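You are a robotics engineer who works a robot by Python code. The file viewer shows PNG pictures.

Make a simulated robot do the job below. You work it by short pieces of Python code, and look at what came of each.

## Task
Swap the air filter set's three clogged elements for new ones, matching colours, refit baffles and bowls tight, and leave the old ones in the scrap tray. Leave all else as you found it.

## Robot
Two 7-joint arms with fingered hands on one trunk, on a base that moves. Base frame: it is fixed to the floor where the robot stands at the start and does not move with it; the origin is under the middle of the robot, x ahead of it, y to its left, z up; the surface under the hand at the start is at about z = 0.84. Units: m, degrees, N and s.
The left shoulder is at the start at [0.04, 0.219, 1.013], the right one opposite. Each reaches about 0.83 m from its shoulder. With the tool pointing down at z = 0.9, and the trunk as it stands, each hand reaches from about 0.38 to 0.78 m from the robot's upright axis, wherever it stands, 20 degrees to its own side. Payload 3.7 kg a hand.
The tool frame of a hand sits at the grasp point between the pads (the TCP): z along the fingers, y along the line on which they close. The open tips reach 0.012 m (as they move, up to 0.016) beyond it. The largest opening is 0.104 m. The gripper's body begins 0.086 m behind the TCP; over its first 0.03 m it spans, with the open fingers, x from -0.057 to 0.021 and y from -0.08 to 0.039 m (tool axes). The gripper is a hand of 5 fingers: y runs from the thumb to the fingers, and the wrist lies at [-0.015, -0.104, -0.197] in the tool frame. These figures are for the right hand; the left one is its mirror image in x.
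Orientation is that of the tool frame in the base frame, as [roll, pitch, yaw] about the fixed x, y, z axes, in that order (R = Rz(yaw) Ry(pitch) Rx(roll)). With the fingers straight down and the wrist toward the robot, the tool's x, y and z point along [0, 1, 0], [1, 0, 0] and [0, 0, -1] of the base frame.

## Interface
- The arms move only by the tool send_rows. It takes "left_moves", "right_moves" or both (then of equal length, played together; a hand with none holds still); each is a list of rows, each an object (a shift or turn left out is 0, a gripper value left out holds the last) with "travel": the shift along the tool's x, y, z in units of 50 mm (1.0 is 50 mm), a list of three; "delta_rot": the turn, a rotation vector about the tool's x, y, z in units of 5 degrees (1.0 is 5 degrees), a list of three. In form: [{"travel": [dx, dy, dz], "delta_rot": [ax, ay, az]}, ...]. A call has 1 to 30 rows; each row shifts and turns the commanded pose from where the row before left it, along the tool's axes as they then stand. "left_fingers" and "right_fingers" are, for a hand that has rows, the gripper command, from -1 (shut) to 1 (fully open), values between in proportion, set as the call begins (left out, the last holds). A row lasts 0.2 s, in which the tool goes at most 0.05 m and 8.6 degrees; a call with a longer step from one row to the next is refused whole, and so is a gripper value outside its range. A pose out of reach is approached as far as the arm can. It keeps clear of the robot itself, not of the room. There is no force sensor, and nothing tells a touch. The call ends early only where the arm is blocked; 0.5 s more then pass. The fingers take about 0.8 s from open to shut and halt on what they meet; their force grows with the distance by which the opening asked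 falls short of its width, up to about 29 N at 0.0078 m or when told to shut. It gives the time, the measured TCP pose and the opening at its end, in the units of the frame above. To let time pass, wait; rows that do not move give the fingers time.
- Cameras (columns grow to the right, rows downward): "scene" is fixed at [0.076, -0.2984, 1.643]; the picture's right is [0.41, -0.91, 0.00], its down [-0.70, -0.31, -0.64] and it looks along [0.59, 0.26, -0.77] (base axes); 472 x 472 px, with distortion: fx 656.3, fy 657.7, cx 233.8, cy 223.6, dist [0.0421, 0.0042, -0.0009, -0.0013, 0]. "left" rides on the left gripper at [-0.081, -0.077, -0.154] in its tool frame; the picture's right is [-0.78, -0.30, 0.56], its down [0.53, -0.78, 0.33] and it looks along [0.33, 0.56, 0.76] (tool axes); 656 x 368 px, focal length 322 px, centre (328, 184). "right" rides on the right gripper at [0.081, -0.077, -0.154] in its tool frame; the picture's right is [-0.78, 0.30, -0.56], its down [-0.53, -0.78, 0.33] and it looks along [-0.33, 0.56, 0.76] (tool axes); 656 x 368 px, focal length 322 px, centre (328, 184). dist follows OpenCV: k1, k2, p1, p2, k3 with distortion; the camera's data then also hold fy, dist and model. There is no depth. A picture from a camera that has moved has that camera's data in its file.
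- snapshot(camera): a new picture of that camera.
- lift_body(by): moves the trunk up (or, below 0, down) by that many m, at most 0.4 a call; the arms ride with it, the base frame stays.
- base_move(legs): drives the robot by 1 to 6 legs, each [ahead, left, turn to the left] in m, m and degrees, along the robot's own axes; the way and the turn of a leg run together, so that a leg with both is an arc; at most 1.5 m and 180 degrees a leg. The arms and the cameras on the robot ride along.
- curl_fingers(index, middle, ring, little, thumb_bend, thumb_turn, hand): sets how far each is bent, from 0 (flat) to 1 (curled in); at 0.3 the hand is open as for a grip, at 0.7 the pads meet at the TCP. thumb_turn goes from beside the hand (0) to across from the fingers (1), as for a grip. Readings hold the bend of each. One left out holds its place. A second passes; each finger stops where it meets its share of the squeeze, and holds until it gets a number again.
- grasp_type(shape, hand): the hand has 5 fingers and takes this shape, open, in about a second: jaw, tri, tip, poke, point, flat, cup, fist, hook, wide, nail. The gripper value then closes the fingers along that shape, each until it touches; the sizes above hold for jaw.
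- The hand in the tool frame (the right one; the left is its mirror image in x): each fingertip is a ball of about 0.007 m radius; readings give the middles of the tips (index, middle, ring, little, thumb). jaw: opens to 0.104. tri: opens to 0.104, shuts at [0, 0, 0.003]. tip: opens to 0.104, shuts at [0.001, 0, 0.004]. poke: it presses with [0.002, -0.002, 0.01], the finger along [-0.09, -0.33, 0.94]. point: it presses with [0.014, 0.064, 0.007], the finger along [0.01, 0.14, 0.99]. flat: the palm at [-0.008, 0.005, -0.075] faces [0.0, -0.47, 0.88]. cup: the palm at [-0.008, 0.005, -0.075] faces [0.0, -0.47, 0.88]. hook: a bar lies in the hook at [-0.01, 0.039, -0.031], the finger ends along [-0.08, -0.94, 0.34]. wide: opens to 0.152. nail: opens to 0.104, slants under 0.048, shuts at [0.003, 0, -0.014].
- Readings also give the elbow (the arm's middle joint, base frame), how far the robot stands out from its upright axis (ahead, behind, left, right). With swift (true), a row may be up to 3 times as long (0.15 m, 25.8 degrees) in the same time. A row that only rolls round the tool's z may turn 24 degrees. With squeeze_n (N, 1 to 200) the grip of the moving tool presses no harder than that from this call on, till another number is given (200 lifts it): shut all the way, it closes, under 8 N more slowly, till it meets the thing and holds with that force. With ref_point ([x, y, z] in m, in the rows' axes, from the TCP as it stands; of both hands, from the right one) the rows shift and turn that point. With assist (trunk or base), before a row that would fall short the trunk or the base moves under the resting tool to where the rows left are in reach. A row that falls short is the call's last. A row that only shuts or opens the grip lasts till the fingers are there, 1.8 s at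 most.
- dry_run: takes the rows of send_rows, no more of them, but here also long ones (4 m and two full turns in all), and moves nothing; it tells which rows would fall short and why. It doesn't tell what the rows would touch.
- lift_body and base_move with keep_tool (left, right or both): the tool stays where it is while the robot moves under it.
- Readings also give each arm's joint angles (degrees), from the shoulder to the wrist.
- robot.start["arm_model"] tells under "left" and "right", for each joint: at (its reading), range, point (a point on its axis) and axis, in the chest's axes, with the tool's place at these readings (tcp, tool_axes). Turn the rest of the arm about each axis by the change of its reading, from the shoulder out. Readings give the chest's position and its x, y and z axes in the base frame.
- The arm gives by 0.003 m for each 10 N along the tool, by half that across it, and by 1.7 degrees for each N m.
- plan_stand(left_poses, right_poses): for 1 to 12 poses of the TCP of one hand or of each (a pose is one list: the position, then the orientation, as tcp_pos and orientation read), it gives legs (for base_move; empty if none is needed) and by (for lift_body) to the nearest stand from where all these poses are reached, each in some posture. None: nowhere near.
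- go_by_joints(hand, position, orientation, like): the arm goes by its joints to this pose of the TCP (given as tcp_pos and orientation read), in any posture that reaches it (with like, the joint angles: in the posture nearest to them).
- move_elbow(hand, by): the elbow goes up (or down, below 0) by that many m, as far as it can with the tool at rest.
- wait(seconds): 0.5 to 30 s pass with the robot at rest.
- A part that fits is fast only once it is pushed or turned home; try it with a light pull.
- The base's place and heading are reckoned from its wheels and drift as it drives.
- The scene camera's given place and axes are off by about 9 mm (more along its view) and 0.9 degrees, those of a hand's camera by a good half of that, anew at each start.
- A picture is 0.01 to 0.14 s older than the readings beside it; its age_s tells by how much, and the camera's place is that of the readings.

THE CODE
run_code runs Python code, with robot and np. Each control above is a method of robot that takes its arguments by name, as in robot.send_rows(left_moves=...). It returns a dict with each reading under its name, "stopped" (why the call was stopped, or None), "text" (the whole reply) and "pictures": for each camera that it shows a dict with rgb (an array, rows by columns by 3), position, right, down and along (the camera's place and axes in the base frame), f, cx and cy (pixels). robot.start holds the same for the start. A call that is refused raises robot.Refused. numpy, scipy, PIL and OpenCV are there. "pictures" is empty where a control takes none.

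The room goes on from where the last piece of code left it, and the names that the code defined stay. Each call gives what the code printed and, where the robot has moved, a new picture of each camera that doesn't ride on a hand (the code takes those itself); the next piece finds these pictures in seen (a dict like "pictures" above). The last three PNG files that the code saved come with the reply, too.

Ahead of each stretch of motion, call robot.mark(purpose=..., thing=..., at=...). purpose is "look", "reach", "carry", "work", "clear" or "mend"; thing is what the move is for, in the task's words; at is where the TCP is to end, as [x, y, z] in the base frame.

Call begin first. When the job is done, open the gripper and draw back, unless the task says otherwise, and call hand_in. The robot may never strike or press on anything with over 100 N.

Request:
begin()

```text
The code runs in /workdir/runs/start0.
t: 0.0
left_tcp_pos: [0.5883, 0.0597, 1.1101]
left_orientation: [-179.9, 0.0, 90.1]
left_finger_gap: 0.1036
left_shape: jaw
left_bend: [0.3, 0.3, 0.3, 0.3, 0.3, 0.97]
left_fingertips: [[-0.0066, 0.058, 0.003], [0.0107, 0.0589, 0.004], [0.0287, 0.059, 0.0008], [0.0429, 0.0565, -0.0186], [-0.0002, -0.0583, 0.0018]]
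left_joint angles: [108.0, 9.0, -55.7, 61.5, 57.1, -105.8, 42.0]
left_elbow: [0.3367, 0.2522, 1.1217]
right_tcp_pos: [0.4137, -0.2671, 1.0791]
right_orientation: [180.0, 0.0, 90.0]
right_finger_gap: 0.1033
right_shape: jaw
right_bend: [0.3, 0.3, 0.3, 0.3, 0.3, 0.97]
right_fingertips: [[0.0066, 0.0582, 0.0031], [-0.011, 0.0592, 0.0043], [-0.0281, 0.0594, -0.0004], [-0.0433, 0.0569, -0.0189], [-0.0005, -0.0583, 0.0015]]
right_joint angles: [-2.4, 130.8, 34.4, 111.7, 115.0, -68.2, 42.2]
right_elbow: [0.064, -0.4514, 1.2282]
trunk travel left (down, up): [-0.25, 0.221]
robot x, y, heading: [0.003, 0.0026, 0.0]
stands out: [0.664, 0.414, 0.331, 0.532]
chest position: [0.0097, -0.0012, 1.0125]
chest axes: [[1.0, 0.0, -0.009], [0.0, 1.0, 0.0008], [0.009, -0.0008, 1.0]]
at 0 s; pictures: scene
```

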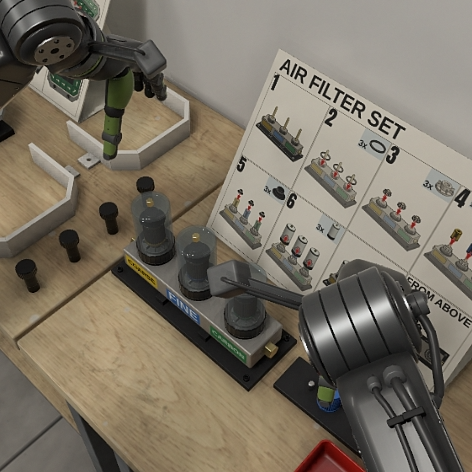

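```python
from PIL import Image
import json
print(robot.start.keys())
print(robot.start['text'])
print(robot.start['arm_model'])
def save(p,name,scale=1):
    im=Image.fromarray(np.asarray(p['rgb']).astype(np.uint8))
    if scale!=1: im=im.resize((int(im.width*scale),int(im.height*scale)),Image.LANCZOS)
    im.save(name)
P={}
for c in ['scene','left','right']:
    r=robot.snapshot(camera=c)
    P[c]=r['pictures'][c]
    print({k:v for k,v in P[c].items() if k!='rgb'})
    save(P[c],c+'.png',2.4 if c=='scene' else 2)
```

```text
dict_keys(['stopped', 'text', 't', 'left_tcp_pos', 'left_orientation', 'left_finger_gap', 'left_shape', 'left_bend', 'left_fingertips', 'left_joint angles', 'left_elbow', 'right_tcp_pos', 'right_orientation', 'right_finger_gap', 'right_shape', 'right_bend', 'right_fingertips', 'right_joint angles', 'right_elbow', 'trunk travel left (down, up)', 'robot x, y, heading', 'stands out', 'chest position', 'chest axes', 'pictures', 'arm_model'])
t: 0.0
left_tcp_pos: [0.5883, 0.0597, 1.1101]
left_orientation: [-179.9, 0.0, 90.1]
left_finger_gap: 0.1036
left_shape: jaw
left_bend: [0.3, 0.3, 0.3, 0.3, 0.3, 0.97]
left_fingertips: [[-0.0066, 0.058, 0.003], [0.0107, 0.0589, 0.004], [0.0287, 0.059, 0.0008], [0.0429, 0.0565, -0.0186], [-0.0002, -0.0583, 0.0018]]
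left_joint angles: [108.0, 9.0, -55.7, 61.5, 57.1, -105.8, 42.0]
left_elbow: [0.3367, 0.2522, 1.1217]
right_tcp_pos: [0.4137, -0.2671, 1.0791]
right_orientation: [180.0, 0.0, 90.0]
right_finger_gap: 0.1033
right_shape: jaw
right_bend: [0.3, 0.3, 0.3, 0.3, 0.3, 0.97]
right_fingertips: [[0.0066, 0.0582, 0.0031], [-0.011, 0.0592, 0.0043], [-0.0281, 0.0594, -0.0004], [-0.0433, 0.0569, -0.0189], [-0.0005, -0.0583, 0.0015]]
right_joint angles: [-2.4, 130.8, 34.4, 111.7, 115.0, -68.2, 42.2]
right_elbow: [0.064, -0.4514, 1.2282]
trunk travel left (down, up): [-0.25, 0.221]
robot x, y, heading: [0.003, 0.0026, 0.0]
stands out: [0.664, 0.414, 0.331, 0.532]
chest position: [0.0097, -0.0012, 1.0125]
chest axes: [[1.0, 0.0, -0.009], [0.0, 1.0, 0.0008], [0.009, -0.0008, 1.0]]
{'left': {'at': [108.0, 9.0, -55.73, 61.55, 57.12, -105.85, 42.01], 'range': [[-66.0, 170.0], [-23.0, 147.0], [-147.0, 147.0], [2.0, 144.0], [-164.0, 164.0], [-115.0, 115.0], [-172.0, 172.0]], 'point': [[0.0309, 0.1514, -0.0002], [0.0309, 0.2199, -0.0003], [0.12, 0.2348, 0.0296], [0.3268, 0.2533, 0.1107], [0.381, 0.2036, 0.1721], [0.46, 0.0757, 0.3026], [0.4938, 0.0757, 0.2593]], 'axis': [[0.0, -1.0, 0.0008], [-0.3176, 0.0007, 0.9482], [-0.9366, -0.1567, -0.3135], [0.346, -0.5568, -0.7552], [-0.3967, 0.6426, -0.6555], [-0.5262, -0.7443, -0.4112], [-0.6152, -0.0006, 0.7884]], 'slides': [False, False, False, False, False, False, False], 'tcp': [0.5678, 0.0608, 0.1072], 'tool_axes': [[-0.0019, 1.0, -0.0007], [0.9999, 0.0019, 0.0169], [0.0169, -0.0007, -0.9999]]}, 'right': {'at': [-2.35, 130.84, 34.37, 111.7, 114.97, -68.15, 42.16], 'range': [[-66.0, 170.0], [-23.0, 147.0], [-147.0, 147.0], [2.0, 144.0], [-164.0, 164.0], [-115.0, 115.0], [-172.0, 172.0]], 'point': [[0.0309, -0.1498, 0.0], [0.0309, -0.2183, 0.0001], [0.0329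, -0.2903, 0.0623], [0.0543, -0.4508, 0.2156], [0.1332, -0.4037, 0.2429], [0.2868, -0.2797, 0.2687], [0.3207, -0.2798, 0.2254]], 'axis': [[0.0, -1.0, 0.0008], [-0.9995, 0.0, 0.0321], [0.021, -0.7561, 0.6542], [-0.5442, 0.5402, 0.6418], [0.7715, 0.6228, 0.13], [0.5284, -0.7411, 0.4142], [0.616, -0.0011, -0.7878]], 'slides': [False, False, False, False, False, False, False], 'tcp': [0.3947, -0.265, 0.0734], 'tool_axes': [[0.0004, 1.0, -0.001], [0.9998, -0.0004, 0.0178], [0.0178, -0.0011, -0.9998]]}}
{'position': array([ 0.076 , -0.2984,  1.643 ]), 'right': array([ 0.4064, -0.9137,  0.    ]), 'down': array([-0.7   , -0.3113, -0.6427]), 'along': array([ 0.5872,  0.2612, -0.7661]), 'f': 656.3, 'cx': 233.8, 'cy': 223.6, 'fy': 657.7, 'dist': array([ 0.0421,  0.0042, -0.0009, -0.0013,  0.    ]), 'model': 'radial', 'age_s': 0.045}
{'position': array([ 0.5107, -0.0231,  1.2648]), 'right': array([-0.2954, -0.7745, -0.5594]), 'down': array([-0.7781,  0.5348, -0.3295]), 'along': array([ 0.5543,  0.3379, -0.7606]), 'f': 321.6, 'cx': 328.0, 'cy': 184.0, 'age_s': 0.031}
{'position': array([ 0.3374, -0.1861,  1.2338]), 'right': array([ 0.2946, -0.7769,  0.5563]), 'down': array([-0.7774, -0.5334, -0.3333]), 'along': array([ 0.5557, -0.3343, -0.7612]), 'f': 321.6, 'cx': 328.0, 'cy': 184.0, 'age_s': 0.038}
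at 0 s; pictures: scene.png, left.png, right.png
```

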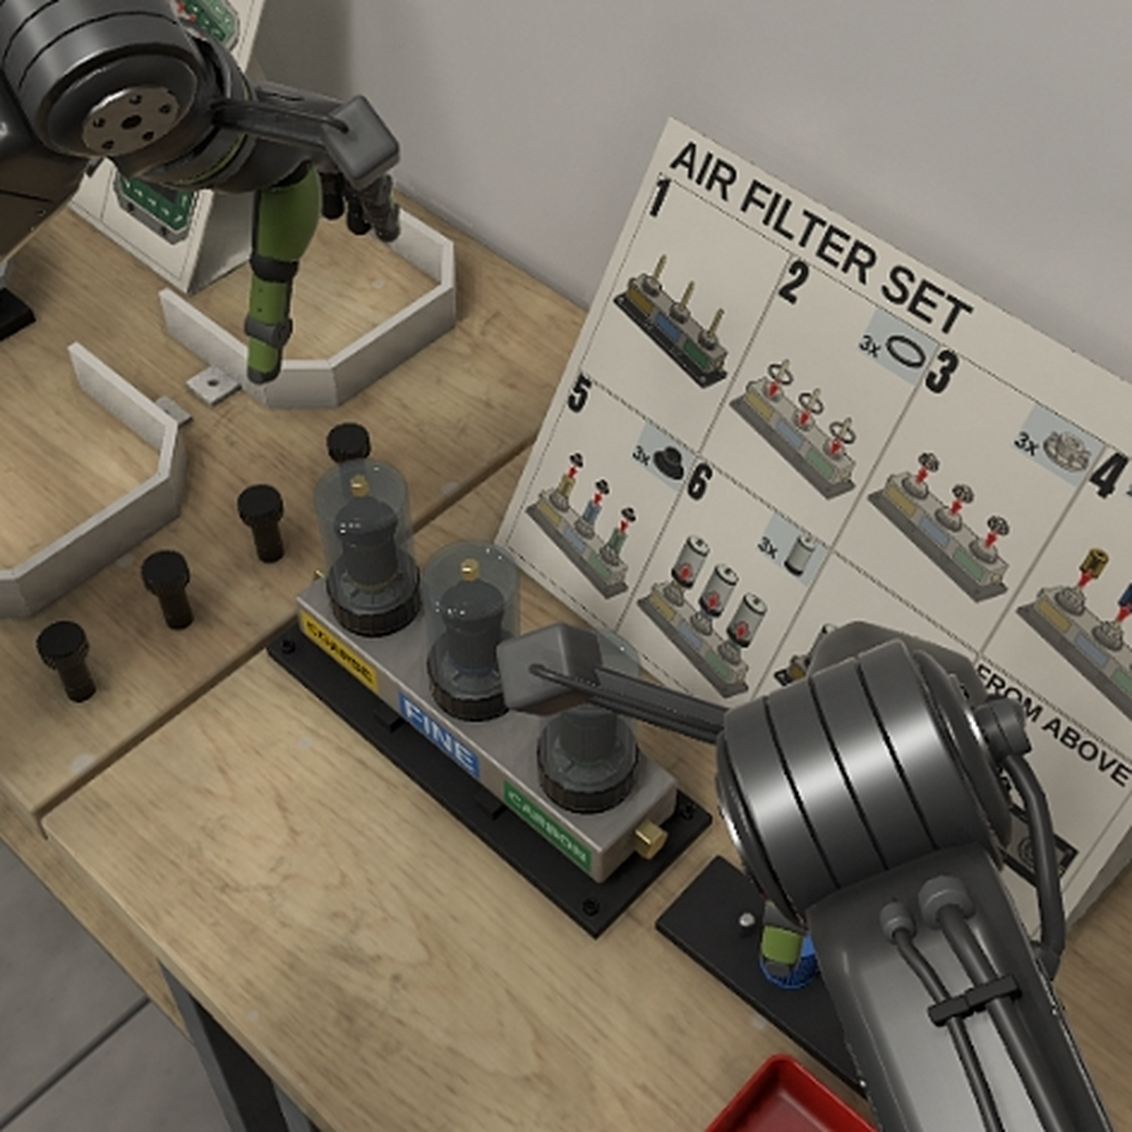

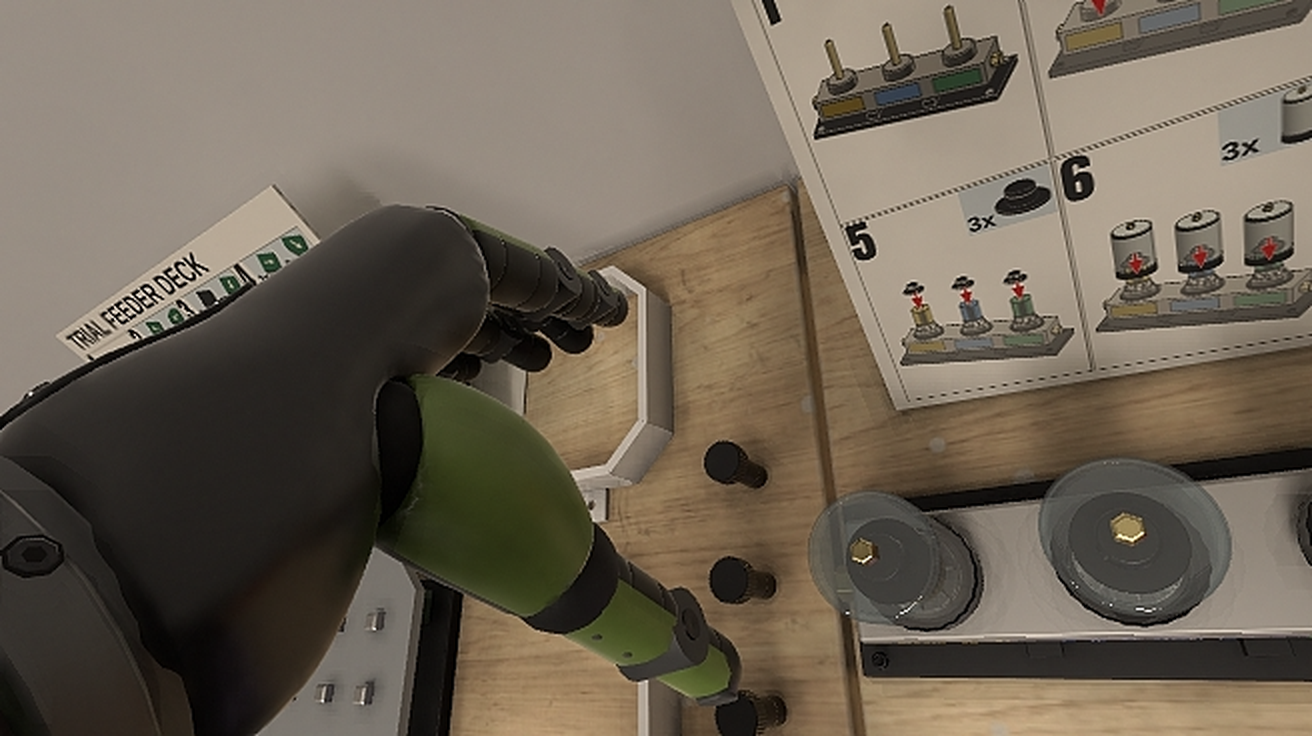

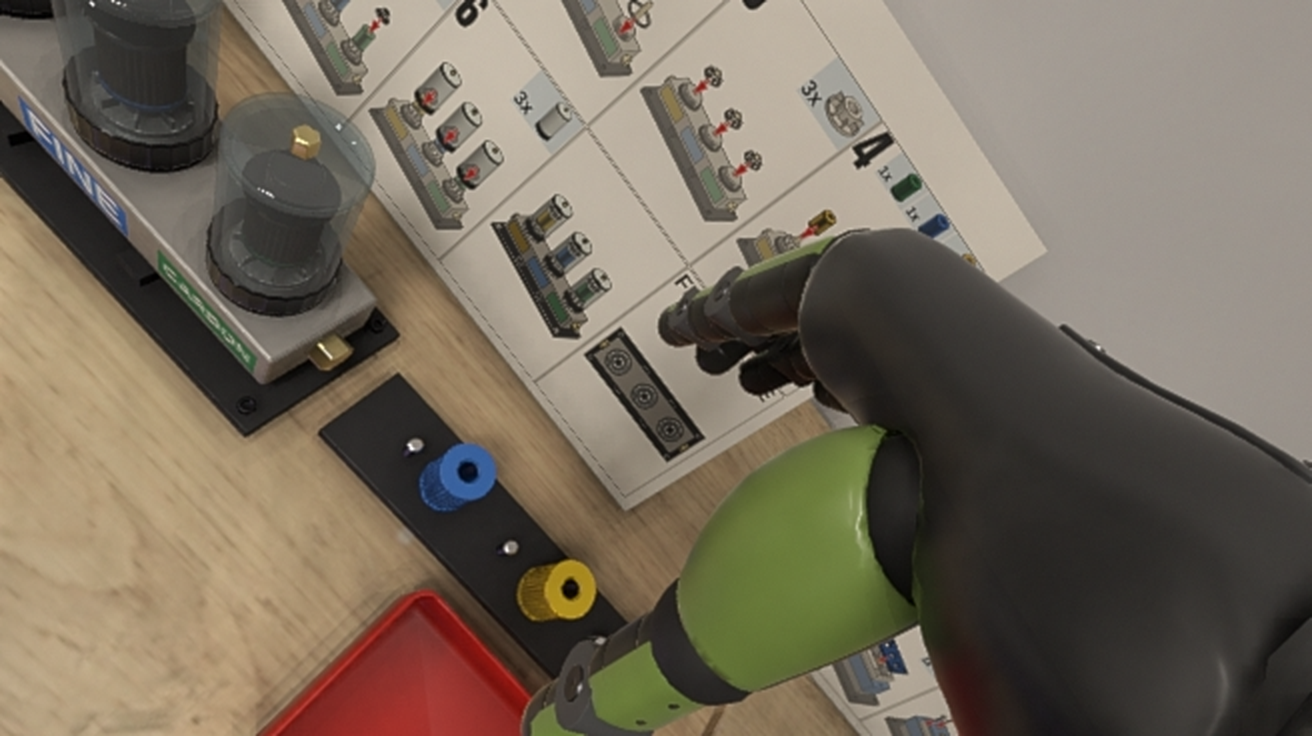

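```python
import cv2
from scipy.spatial.transform import Rotation as Rot
def crop(p,box,name,scale=5):
    im=Image.fromarray(np.asarray(p['rgb']).astype(np.uint8)).crop(box)
    im=im.resize((int(im.width*scale),int(im.height*scale)),Image.BICUBIC); im.save(name)
def ray(p,u,v):
    fy=p.get('fy',p['f'])
    if 'dist' in p and p['dist'] is not None:
        K=np.array([[p['f'],0,p['cx']],[0,fy,p['cy']],[0,0,1]])
        x,y=cv2.undistortPoints(np.array([[[u,v]]],float),K,np.array(p['dist'],float))[0,0]
    else:
        x,y=(u-p['cx'])/p['f'],(v-p['cy'])/fy
    d=x*np.array(p['right'])+y*np.array(p['down'])+np.array(p['along'])
    return np.array(p['position'],float),d/np.linalg.norm(d)
def onz(p,u,v,z):
    o,d=ray(p,u,v); return o+d*(z-o[2])/d[2]
def proj(p,X):
    X=np.asarray(X,float)-np.array(p['position'])
    x,y,z=X@np.array(p['right']),X@np.array(p['down']),X@np.array(p['along'])
    x,y=x/z,y/z
    if 'dist' in p and p['dist'] is not None:
        k1,k2,p1,p2,k3=p['dist']; r2=x*x+y*y; s=1+k1*r2+k2*r2*r2+k3*r2**3
        x,y=x*s+2*p1*x*y+p2*(r2+2*x*x), y*s+p1*(r2+2*y*y)+2*p2*x*y
    return np.stack([p['f']*x+p['cx'],p.get('fy',p['f'])*y+p['cy']],-1)
def tri(obs):
    A=np.zeros((3,3));b=np.zeros(3);R=[]
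    for p,u,v in obs:
        o,d=ray(p,u,v);M=np.eye(3)-np.outer(d,d);A+=M;b+=M@o;R.append((o,M))
    X=np.linalg.solve(A,b)
    return X,[round(float(np.linalg.norm(M@(X-o))),4) for o,M in R]
crop(P['scene'],(100,170,320,400),'a.png',5)
crop(P['right'],(0,0,220,230),'b.png',5)
crop(P['left'],(390,200,656,368),'c.png',5)
```

```text
at 0 s; pictures: a.png, b.png, c.png
```

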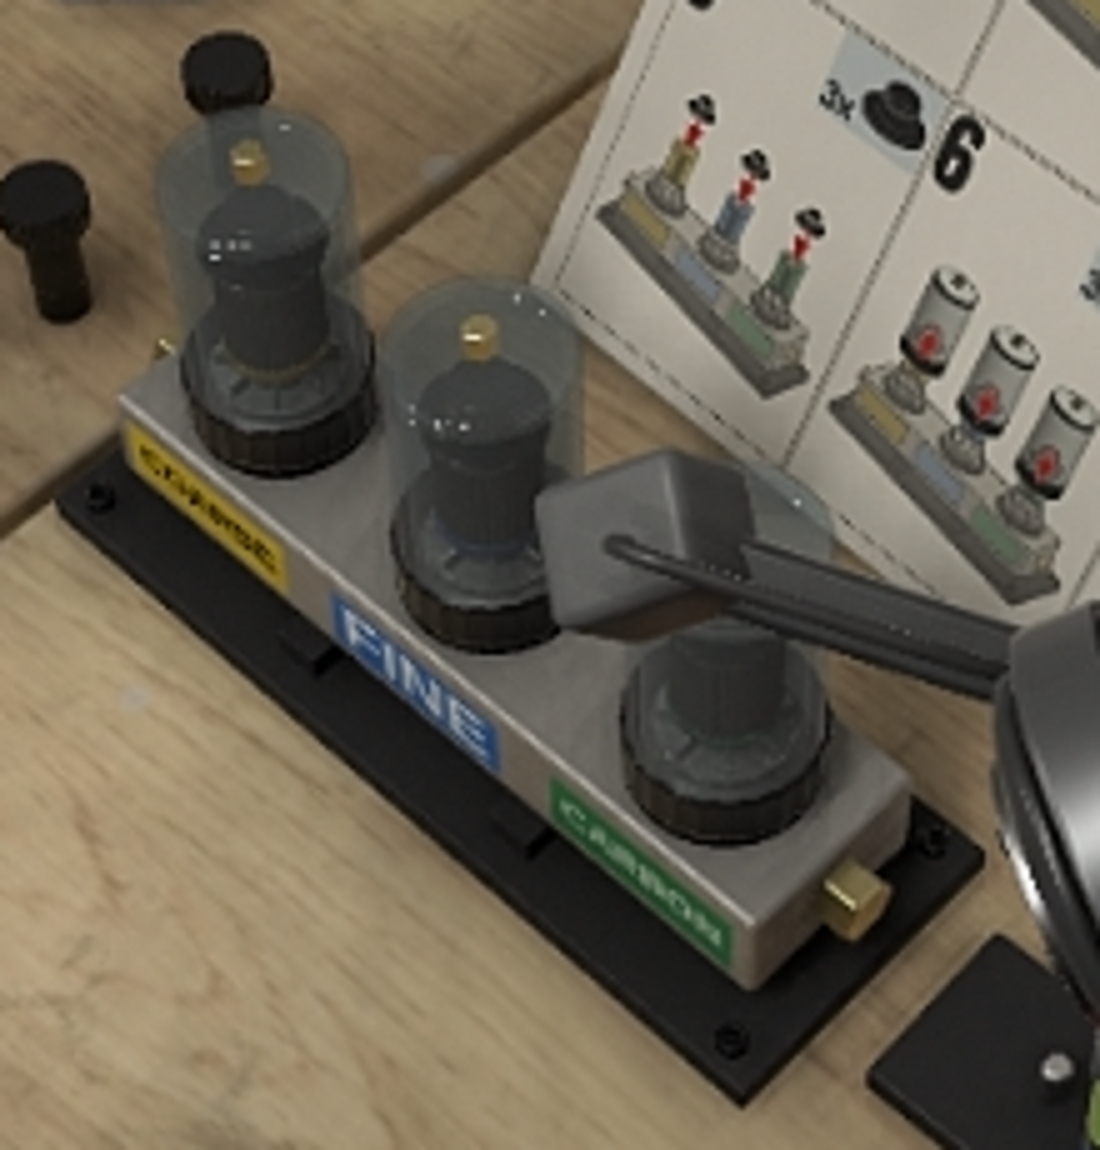

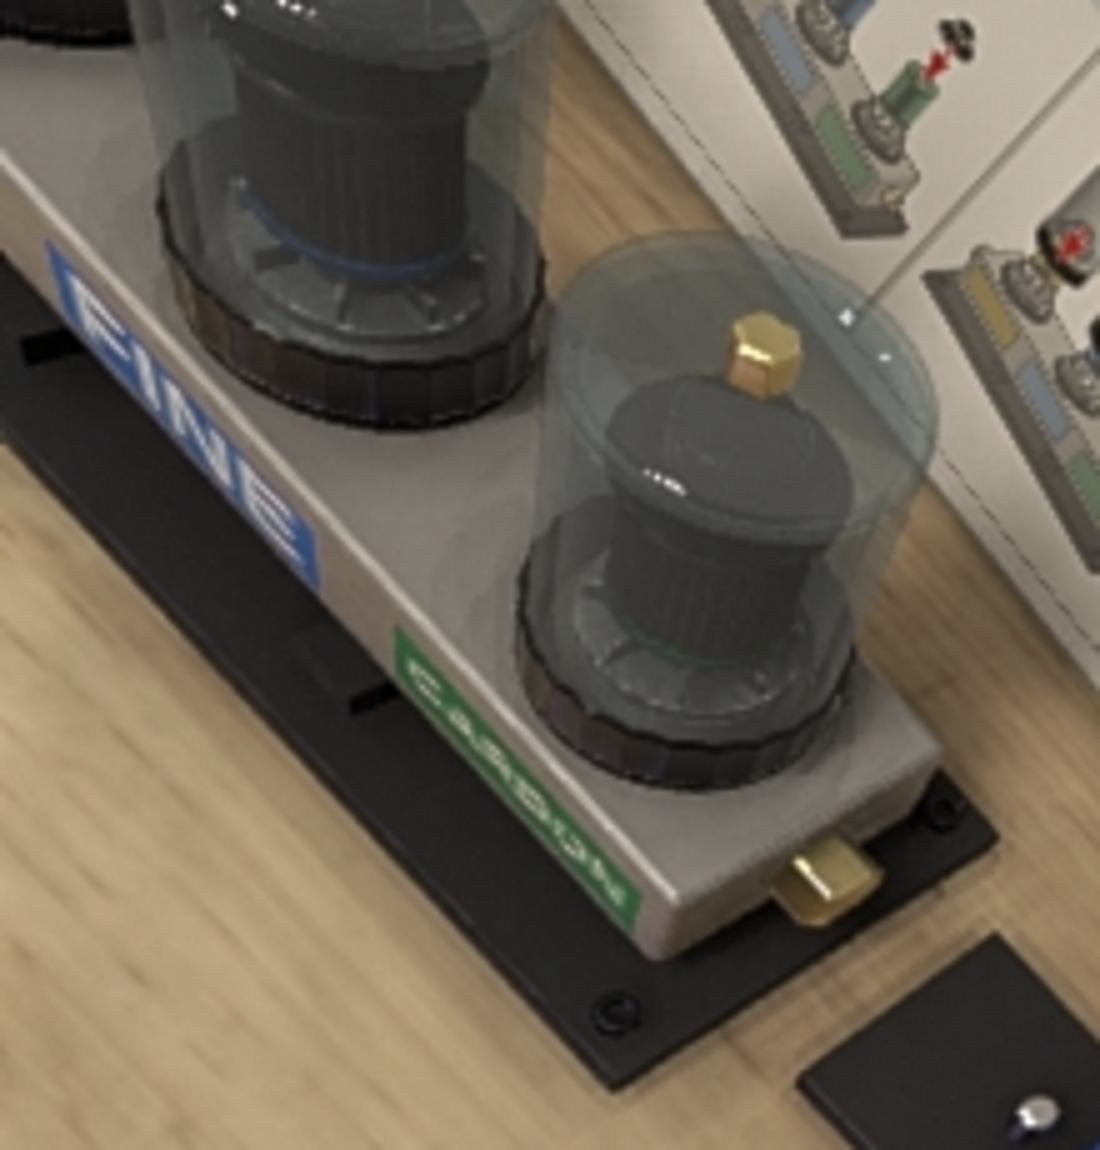

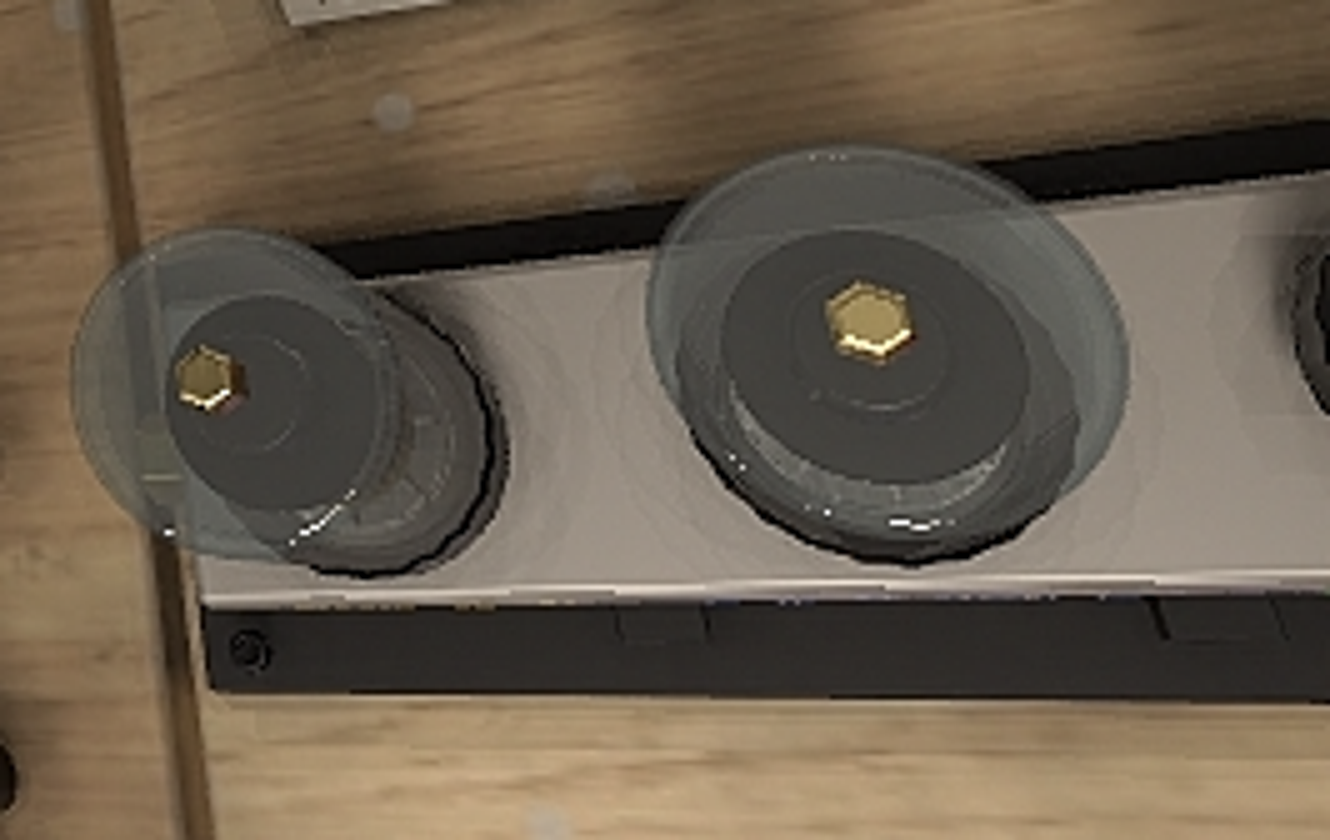

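```python
S=lambda x,y:(P['scene'],100+x/5,170+y/5)
R_=lambda x,y:(P['right'],x/5,y/5)
L_=lambda x,y:(P['left'],390+x/5,200+y/5)
np.set_printoptions(precision=4,suppress=True,linewidth=160)
print('plugY',tri([S(248,152),L_(204,377)]))
print('plugB',tri([S(480,328),L_(869,318)]))
print('screw FL',tri([S(98,493),L_(248,650)]))
print('screw FR',tri([S(731,1038),R_(617,1012)]))
print('screw BR',tri([S(932,838),R_(943,808)]))
print('plate FR',tri([S(742,1100),R_(614,1085)]))
print('plate BR',tri([S(985,853),R_(998,835)]))
print('body top FR',tri([S(752,922),R_(677,897)]))
print('body top BR',tri([S(908,775),R_(940,752)]))
print('rack corner',tri([S(1000,935),R_(995,935)]))
print('rack corner2',tri([S(868,1075),R_(798,1080)]))
print('pin1',tri([S(1057,1067),R_(1040,1110)]))
print('body top FL',tri([S(120,398),L_(203,598)]))
for z in [0.96,0.97,0.98,0.99]:
    print(z,onz(*R_(765,335),z),onz(*L_(869,318),z),onz(*L_(204,377),z))
```

```text
plugY (array([0.575 , 0.0455, 0.9816]), [0.0025, 0.0025])
plugB (array([ 0.5406, -0.0421,  0.9903]), [0.0031, 0.0031])
screw FL (array([0.5494, 0.1023, 0.8258]), [0.0014, 0.0014])
screw FR (array([ 0.4497, -0.1457,  0.8458]), [0.0041, 0.0041])
screw BR (array([ 0.5495, -0.1697,  0.8065]), [0.0018, 0.0018])
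plate FR (array([ 0.4383, -0.1535,  0.8374]), [0.0045, 0.0045])
plate BR (array([ 0.553 , -0.1851,  0.8031]), [0.0019, 0.0019])
body top FR (array([ 0.4658, -0.1445,  0.8798]), [0.0038, 0.0038])
body top BR (array([ 0.5407, -0.1632,  0.8501]), [0.0017, 0.0017])
rack corner (array([ 0.5213, -0.1993,  0.8176]), [0.0028, 0.0028])
rack corner2 (array([ 0.4586, -0.1821,  0.8356]), [0.0038, 0.0038])
pin1 (array([ 0.4764, -0.2294,  0.8448]), [0.0029, 0.0029])
body top FL (array([0.5592, 0.095 , 0.8655]), [0.001, 0.001])
0.96 [ 0.5344 -0.104   0.96  ] [ 0.546  -0.0469  0.96  ] [0.5811 0.0484 0.96  ]
0.97 [ 0.5272 -0.107   0.97  ] [ 0.5449 -0.0461  0.97  ] [0.5788 0.0461 0.97  ]
0.98 [ 0.52 -0.11  0.98] [ 0.5437 -0.0453  0.98  ] [0.5765 0.0437 0.98  ]
0.99 [ 0.5128 -0.113   0.99  ] [ 0.5425 -0.0445  0.99  ] [0.5742 0.0414 0.99  ]
at 0 s; pictures: none, as the robot has not moved
```

```python
from scipy.optimize import least_squares
AM=robot.start['arm_model']
def fk(hand,q,full=False):
    m=AM[hand];R=np.eye(3);t=np.zeros(3);pts=[];axs=[]
    for i in range(7):
        a=np.array(m['axis'][i],float);a/=np.linalg.norm(a);p=np.array(m['point'][i])
        pts.append(R@p+t);axs.append(R@a)
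        Ri=Rot.from_rotvec(a*np.radians(q[i]-m['at'][i])).as_matrix()
        t=t+R@(p-Ri@p);R=R@Ri
    T=R@np.array(m['tcp'])+t;Rt=R@np.array(m['tool_axes']).T
    return (T,Rt,np.array(pts),np.array(axs)) if full else (T,Rt)
def Rdown(yaw): return Rot.from_euler('xyz',[180,0,yaw],degrees=True).as_matrix()
def ik(hand,pos,Rt,q0,chest,iters=60):
    lo,hi=np.array(AM[hand]['range']).T;lo=lo+3;hi=hi-3
    q=np.array(q0,float);tgt=np.array(pos)-chest
    for k in range(iters):
        T,R,pts,axs=fk(hand,q,True)
        e=np.r_[tgt-T,0.3*Rot.from_matrix(Rt@R.T).as_rotvec()]
        if np.linalg.norm(e)<3e-4: break
        J=np.vstack([np.cross(axs,T-pts).T,0.3*axs.T])
        free=np.ones(7,bool)
        for _ in range(3):
            Jf=J*free
            dq=np.degrees(Jf.T@np.linalg.solve(Jf@Jf.T+1e-4*np.eye(6),e))
            bad=((q<=lo)&(dq<0))|((q>=hi)&(dq>0))
            if not bad.any():break
            free&=~bad
        dq*=min(1,15/np.abs(dq).max()) if np.abs(dq).max()>0 else 1
        q=np.clip(q+dq,lo,hi)
    return q,np.linalg.norm(e)
ST=np.array([[0.578,0.046],[0.545,-0.046],[0.512,-0.135]])
for dz in [0,0.1,0.2]:
  chest=np.array([0.0097,-0.0012,1.0125+dz])
  for hand in ['left','right']:
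    for s in ST:
        q0,e=ik(hand,[*s,0.96],Rdown(90),AM[hand]['at'],chest,200)
        res=[]
        for sg in [-1,1]:
            q=q0.copy();y=90
            while abs(y-90)<200:
                q2,e=ik(hand,[*s,0.96],Rdown(y+sg*10),q,chest)
                if e>1e-3:break
                q=q2;y+=sg*10
            res.append(y)
        print(dz,hand,s,res,q0.round(0))
```

```text
0 left [0.578 0.046] [-20, 170] [  89.   16.  -61.   83.   51. -100.   54.]
0 left [ 0.545 -0.046] [-20, 150] [  91.    3.  -64.   80.   50. -103.   63.]
0 left [ 0.512 -0.135] [-20, 120] [  94.  -10.  -66.   71.   49. -103.   69.]
0 right [0.578 0.046] [90, 90] [-63. 144.  79. 106.  75. -62.  76.]
0 right [ 0.545 -0.046] [90, 90] [-63. 144.  80. 105.  78. -71.  72.]
0 right [ 0.512 -0.135] [80, 180] [-48. 144.  62. 106.  88. -65.  69.]
0.1 left [0.578 0.046] [-30, 180] [ 78.  19. -65.  89.  45. -93.  59.]
0.1 left [ 0.545 -0.046] [-30, 160] [ 80.   6. -70.  86.  43. -97.  68.]
0.1 left [ 0.512 -0.135] [-30, 120] [ 83.  -8. -73.  77.  42. -98.  74.]
0.1 right [0.578 0.046] [90, 90] [-63. 144.  66. 111.  68. -52.  84.]
0.1 right [ 0.545 -0.046] [90, 90] [-63. 144.  65. 110.  70. -58.  82.]
0.1 right [ 0.512 -0.135] [90, 170] [-57. 144.  57. 112.  72. -59.  82.]
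0.2 left [0.578 0.046] [-30, 190] [ 68.  20. -70.  89.  37. -83.  62.]
0.2 left [ 0.545 -0.046] [-30, 160] [ 70.   8. -75.  86.  35. -88.  71.]
0.2 left [ 0.512 -0.135] [-30, 120] [ 72.  -6. -80.  77.  34. -91.  78.]
0.2 right [0.578 0.046] [90, 90] [-63. 144.  54. 114.  59. -43.  94.]
0.2 right [ 0.545 -0.046] [90, 90] [-63. 144.  51. 114.  58. -46.  94.]
0.2 right [ 0.512 -0.135] [90, 90] [-63. 144.  46. 115.  55. -49.  95.]
at 0 s; pictures: none, as the robot has not moved
```

```python
crop(P['right'],(120,170,340,368),'a.png',5)
crop(P['scene'],(200,40,472,320),'b.png',4)
crop(P['left'],(380,0,656,220),'c.png',4)
```

```text
at 0 s; pictures: a.png, b.png, c.png
```

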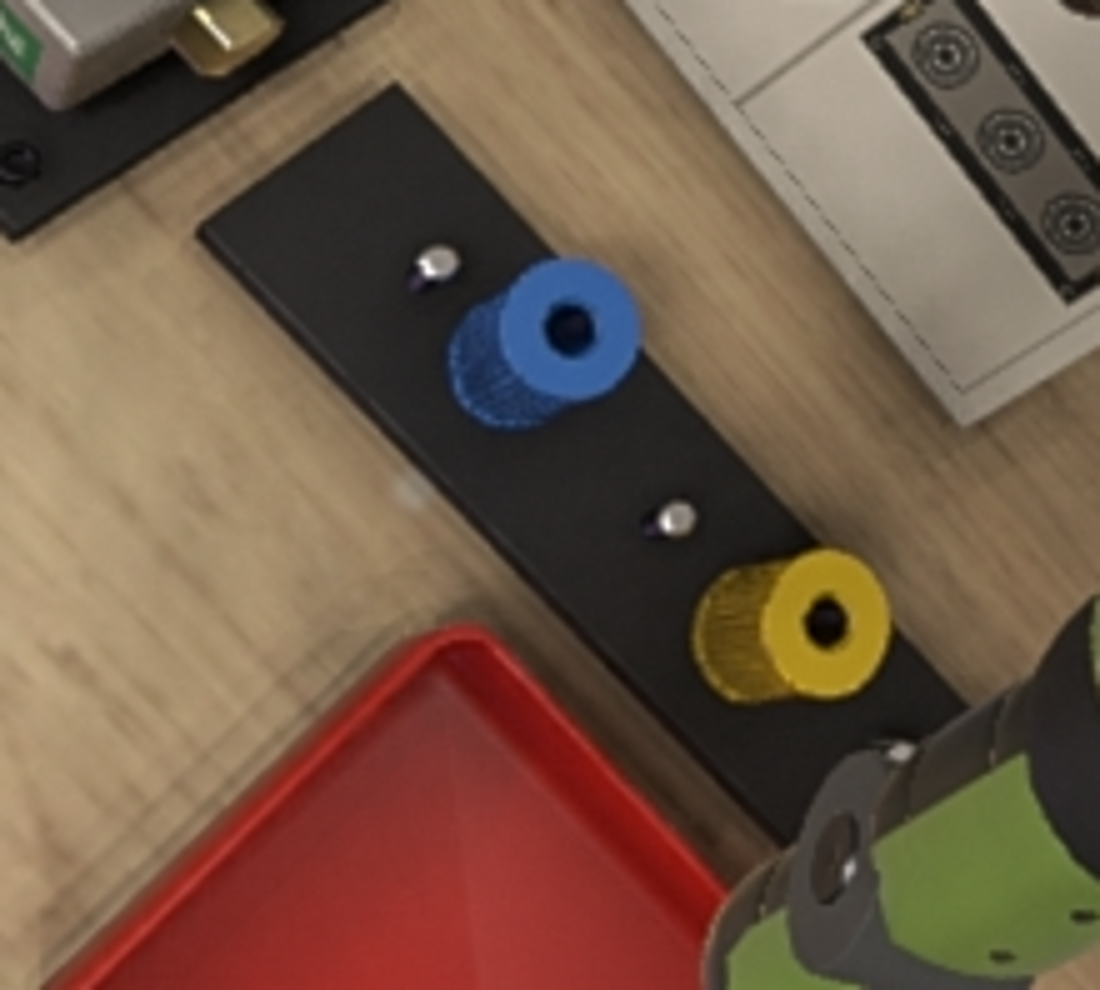

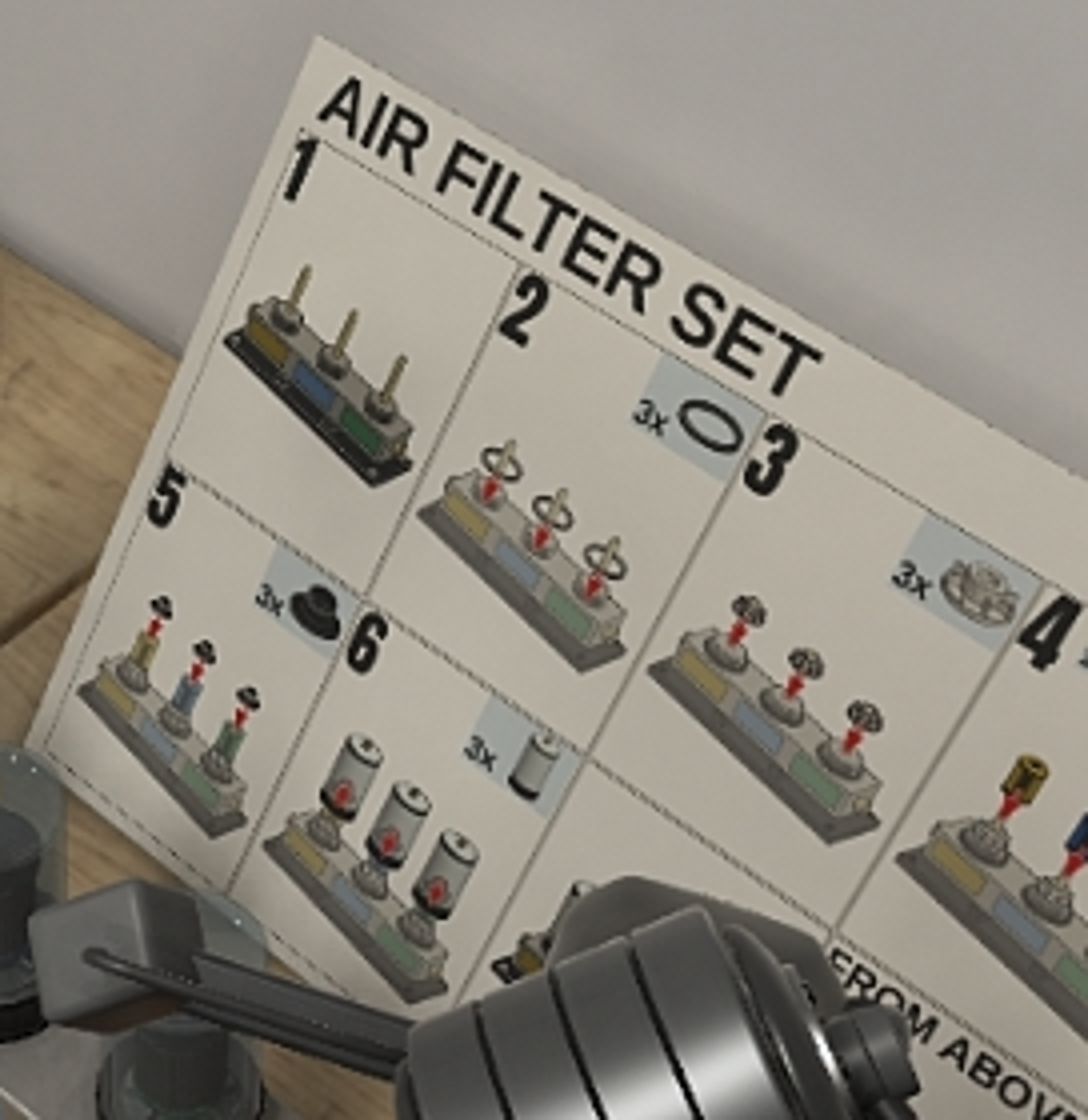

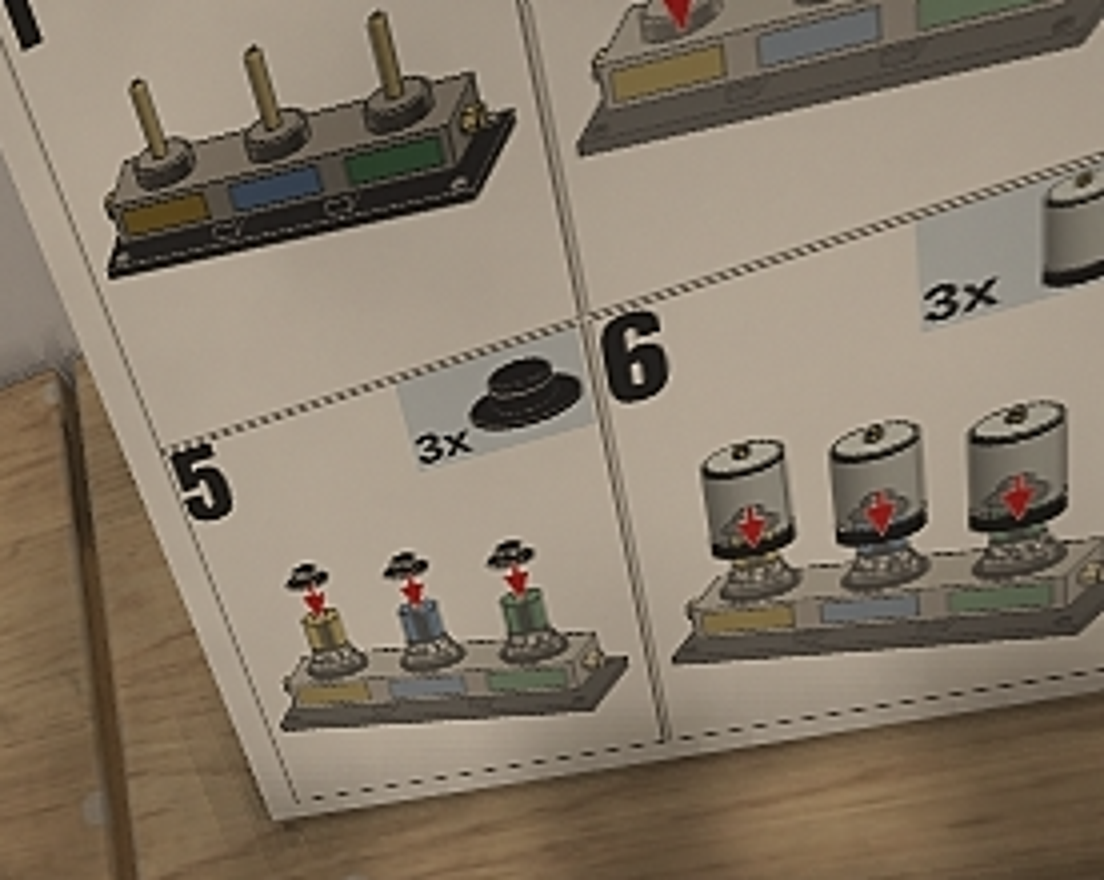

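```python
from scipy.interpolate import PchipInterpolator
from scipy.spatial.transform import Slerp
last=dict(robot.start)
def meas(h,r=None):
    r=r or last
    return np.array(r[h+'_tcp_pos'],float),Rot.from_euler('xyz',r[h+'_orientation'],degrees=True).as_matrix()
CMD={h:meas(h) for h in ['left','right']}
def yaw_of(R): return np.degrees(np.arctan2(R[1,0],R[0,0]))
def rows_from(p,R,poses):
    rows=[]
    for p2,R2 in poses:
        rows.append({'travel':[float(x) for x in R.T@(p2-p)/0.05],'delta_rot':[float(x) for x in np.degrees(Rot.from_matrix(R.T@R2).as_rotvec())/5]})
        p,R=p2,R2
    return rows
def plan(h,wps,v=0.035,w=8.0,n=None,start=None,ease=True):
    # wps: list of (pos, yaw or R); smooth path through them
    p0,R0=start or CMD[h]
    ps=[p0]+[np.array(x[0],float) for x in wps]
    Rs=[R0]+[(Rdown(x[1]) if np.isscalar(x[1]) else x[1]) for x in wps]
    d=[max(np.linalg.norm(ps[i+1]-ps[i])/v,np.degrees(Rot.from_matrix(Rs[i].T@Rs[i+1]).magnitude())/w,1e-3) for i in range(len(ps)-1)]
    s=np.r_[0,np.cumsum(d)]
    f=PchipInterpolator(s,np.array(ps),axis=0);sl=Slerp(s,Rot.from_matrix(np.array(Rs)))
    N=n or max(1,int(np.ceil(s[-1])))
    while True:
        wt=np.ones(N)
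        if ease and N>=4: wt[0]=0.6;wt[-1]=0.45
        u=np.minimum(np.cumsum(wt)/wt.sum()*s[-1],s[-1])
        poses=[(f(x),sl(x).as_matrix()) for x in u]
        rows=rows_from(p0,R0,poses)
        if max(np.linalg.norm(r['travel']) for r in rows)<0.98 and max(np.linalg.norm(r['delta_rot']) for r in rows)<1.7: break
        N+=1
    return rows,poses[-1]
def report(h):
    p,R=meas(h);pc,Rc=CMD[h]
    e=np.degrees(Rot.from_matrix(R@Rc.T).as_rotvec())
    print(f"{h} t={last['t']} pos",p,'yaw %.1f'%yaw_of(R),'err mm',((p-pc)*1000).round(1),'deg',e.round(2),'gap',last[h+'_finger_gap'],'stopped',last['stopped'])
def send(d,fingers=None,quiet=False,**kw):
    # d: hand -> (rows,endpose)
    global last
    a={h+'_moves':d[h][0] for h in d}
    for h,g in (fingers or {}).items(): a[h+'_fingers']=float(g)
    last=robot.send_rows(**a,**kw)
    for h in d:
        CMD[h]=d[h][1]
        if not quiet or last['stopped']: report(h)
    if last['stopped']: print(last['text'])
    return last
def move(h,wps,g=None,v=0.035,w=8.0,n=None,quiet=False,**kw):
    return send({h:plan(h,wps,v,w,n)},{h:g} if g is not None else None,quiet,**kw)
def gval(gap): return float(np.clip(gap/0.104*2-1,-1,1))
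PICS=[]
for c in P: P[c]['cam']=c;P[c]['tcp']=meas(c) if c!='scene' else None;PICS.append(P[c])
def snap(c):
    r=robot.snapshot(camera=c);p=r['pictures'][c];p['cam']=c
    p['tcp']=meas(c,r) if c!='scene' else None
    p['tips']=r.get(c+'_fingertips');p['id']=len(PICS);PICS.append(p);print('pic',p['id'],c);return p
rows,end=plan('left',[([0.578,0.046,1.04],0),([0.578,0.046,0.955],0)])
rows+= [{'delta_rot':[0,0,-4.5]}]*7
print(len(rows));print(robot.dry_run(left_moves=rows)['text'])
for nm,(p,u,v) in dict(boardBL=(P['left'],380+275/4,820/4),boardBR=(P['right'],626/2,510/2),benchFL=(P['scene'],45/2.4,820/2.4),benchF=(P['scene'],360/2.4,1130/2.4),tray=(P['right'],425/2,592/2)).items(): print(nm,onz(p,u,v,0.83))
print(tri([(P['left'],380+587/4,320/4),(P['scene'],200+365/4,40+600/4),(P['right'],500/2,0)][:2]))
```

```text
21
every row is in reach
left fingertips at the last pose, as now bent (base frame): [[0.604, 0.098, 0.952], [0.589, 0.105, 0.951], [0.573, 0.113, 0.955], [0.558, 0.115, 0.974], [0.554, -0.008, 0.953]]
boardBL [0.6827 0.0128 0.83  ]
boardBR [ 0.5111 -0.3812  0.83  ]
benchFL [0.3806 0.1658 0.83  ]
benchF [ 0.2975 -0.0878  0.83  ]
tray [ 0.4046 -0.2765  0.83  ]
(array([ 0.6949, -0.1159,  0.9607]), [0.0049, 0.0049])
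at 0 s; pictures: scene
```

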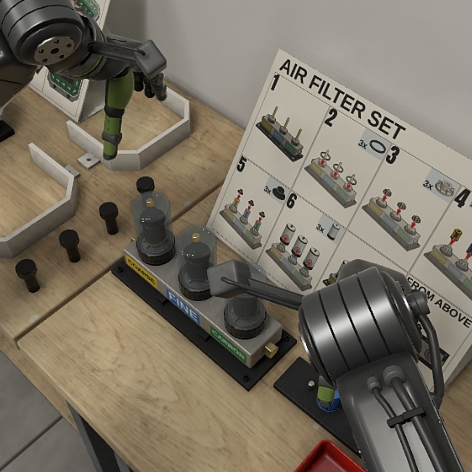

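```python
robot.mark(purpose='reach',thing='coarse bowl',at=[0.578,0.046,0.955])
last=robot.grasp_type(shape='tri',hand='left')
print(last['left_fingertips'],last['left_bend'],last['left_finger_gap'])
move('left',[([0.583,0.053,1.065],45)],g=gval(0.085))
p1=snap('left');save(p1,'a.png',2)
move('left',[([0.578,0.046,1.025],0)])
p2=snap('left');save(p2,'b.png',2)
s1=snap('scene');save(s1,'c.png',2.4)
print(last['text'])
```

```text
[[-0.0086, 0.0579, 0.0032], [0.009, 0.0584, 0.0044], [0.0248, -0.0081, -0.0505], [0.0359, -0.0095, -0.0552], [-0.0002, -0.0583, 0.0018]] [0.31, 0.3, 0.92, 0.92, 0.3, 0.97] 0.1021
left t=3.4 pos [0.5801 0.0527 1.0656] yaw 45.2 err mm [-2.9 -0.3  0.6] deg [-0.14 -0.42  0.2 ] gap 0.0848 stopped None
Traceback (most recent call last):
  File "code7", line 6, in <module>
    p1=snap('left');save(p1,'a.png',2)
  File "code6", line 56, in snap
    p['tcp']=meas(c,r) if c!='scene' else None
             ~~~~^^^^^
  File "code6", line 7, in meas
    return np.array(r[h+'_tcp_pos'],float),Rot.from_euler('xyz',r[h+'_orientation'],degrees=True).as_matrix()
                    ~^^^^^^^^^^^^^^
KeyError: 'left_tcp_pos'
at 3 s; pictures: scene
```

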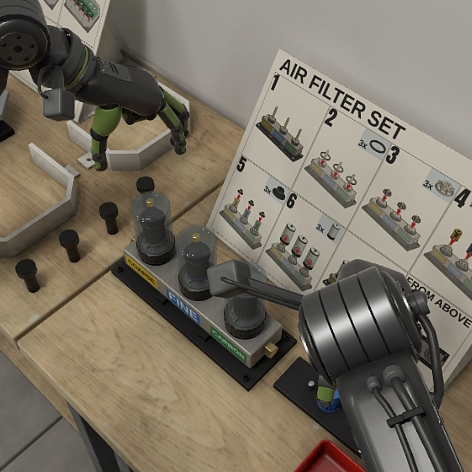

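```python
print(last['text'])
def snap(c):
    r=robot.snapshot(camera=c);p=r['pictures'][c];p['cam']=c
    p['tcp']=meas(c) if c!='scene' else None
    p['tips']=last.get(c+'_fingertips');p['id']=len(PICS);PICS.append(p);print('pic',p['id'],c);return p
p1=snap('left');save(p1,'a.png',2)
def mount(p):
    t,R=p['tcp'];return R.T@(p['position']-t),R.T@np.array([p['right'],p['down'],p['along']]).T
print(mount(P['left']));print(mount(p1));print(mount(P['right']))
```

```text
t: 3.4
left_tcp_pos: [0.5801, 0.0527, 1.0656]
left_orientation: [179.6, -0.2, 45.2]
left_finger_gap: 0.0848
left_shape: tri
left_bend: [0.37, 0.38, 0.95, 0.96, 0.38, 0.98]
left_fingertips: [[-0.0078, 0.0487, 0.003], [0.0088, 0.0489, 0.004], [0.0244, -0.0071, -0.0547], [0.035, -0.0081, -0.0619], [0.0007, -0.0514, 0.0032]]
left_joint angles: [100.7, 17.1, -53.9, 65.5, 79.6, -92.1, 3.0]
left_elbow: [0.3386, 0.2955, 1.0814]
right_tcp_pos: [0.4137, -0.2668, 1.0789]
right_orientation: [-179.9, -0.1, 90.0]
right_finger_gap: 0.1033
right_shape: jaw
right_bend: [0.3, 0.3, 0.3, 0.3, 0.3, 0.97]
right_fingertips: [[0.0066, 0.0582, 0.0031], [-0.011, 0.0592, 0.0043], [-0.0281, 0.0594, -0.0004], [-0.0433, 0.0569, -0.0189], [-0.0005, -0.0583, 0.0015]]
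right_joint angles: [-2.4, 130.9, 34.4, 111.6, 115.1, -68.2, 42.1]
right_elbow: [0.0675, -0.4515, 1.2277]
left joints allow a turn about the tool's z of: [40.0, -110.0]
trunk travel left (down, up): [-0.25, 0.221]
robot x, y, heading: [0.003, 0.0026, 0.0]
stands out: [0.645, 0.415, 0.376, 0.532]
chest position: [0.0097, -0.001, 1.012]
chest axes: [[1.0, 0.0, -0.009], [0.0, 1.0, 0.0006], [0.009, -0.0006, 1.0]]
pic 3 left
(array([-0.0827, -0.078 , -0.1546]), array([[-0.774 ,  0.5362,  0.3369],
       [-0.2958, -0.7766,  0.5562],
       [ 0.5599,  0.3309,  0.7596]]))
(array([-0.0812, -0.0764, -0.1536]), array([[-0.7757,  0.535 ,  0.3349],
       [-0.2956, -0.7767,  0.5561],
       [ 0.5576,  0.3325,  0.7607]]))
(array([ 0.081 , -0.0763, -0.1547]), array([[-0.7769, -0.5334, -0.3343],
       [ 0.2946, -0.7774,  0.5557],
       [-0.5563,  0.3333,  0.7612]]))
at 3 s; pictures: a.png
```

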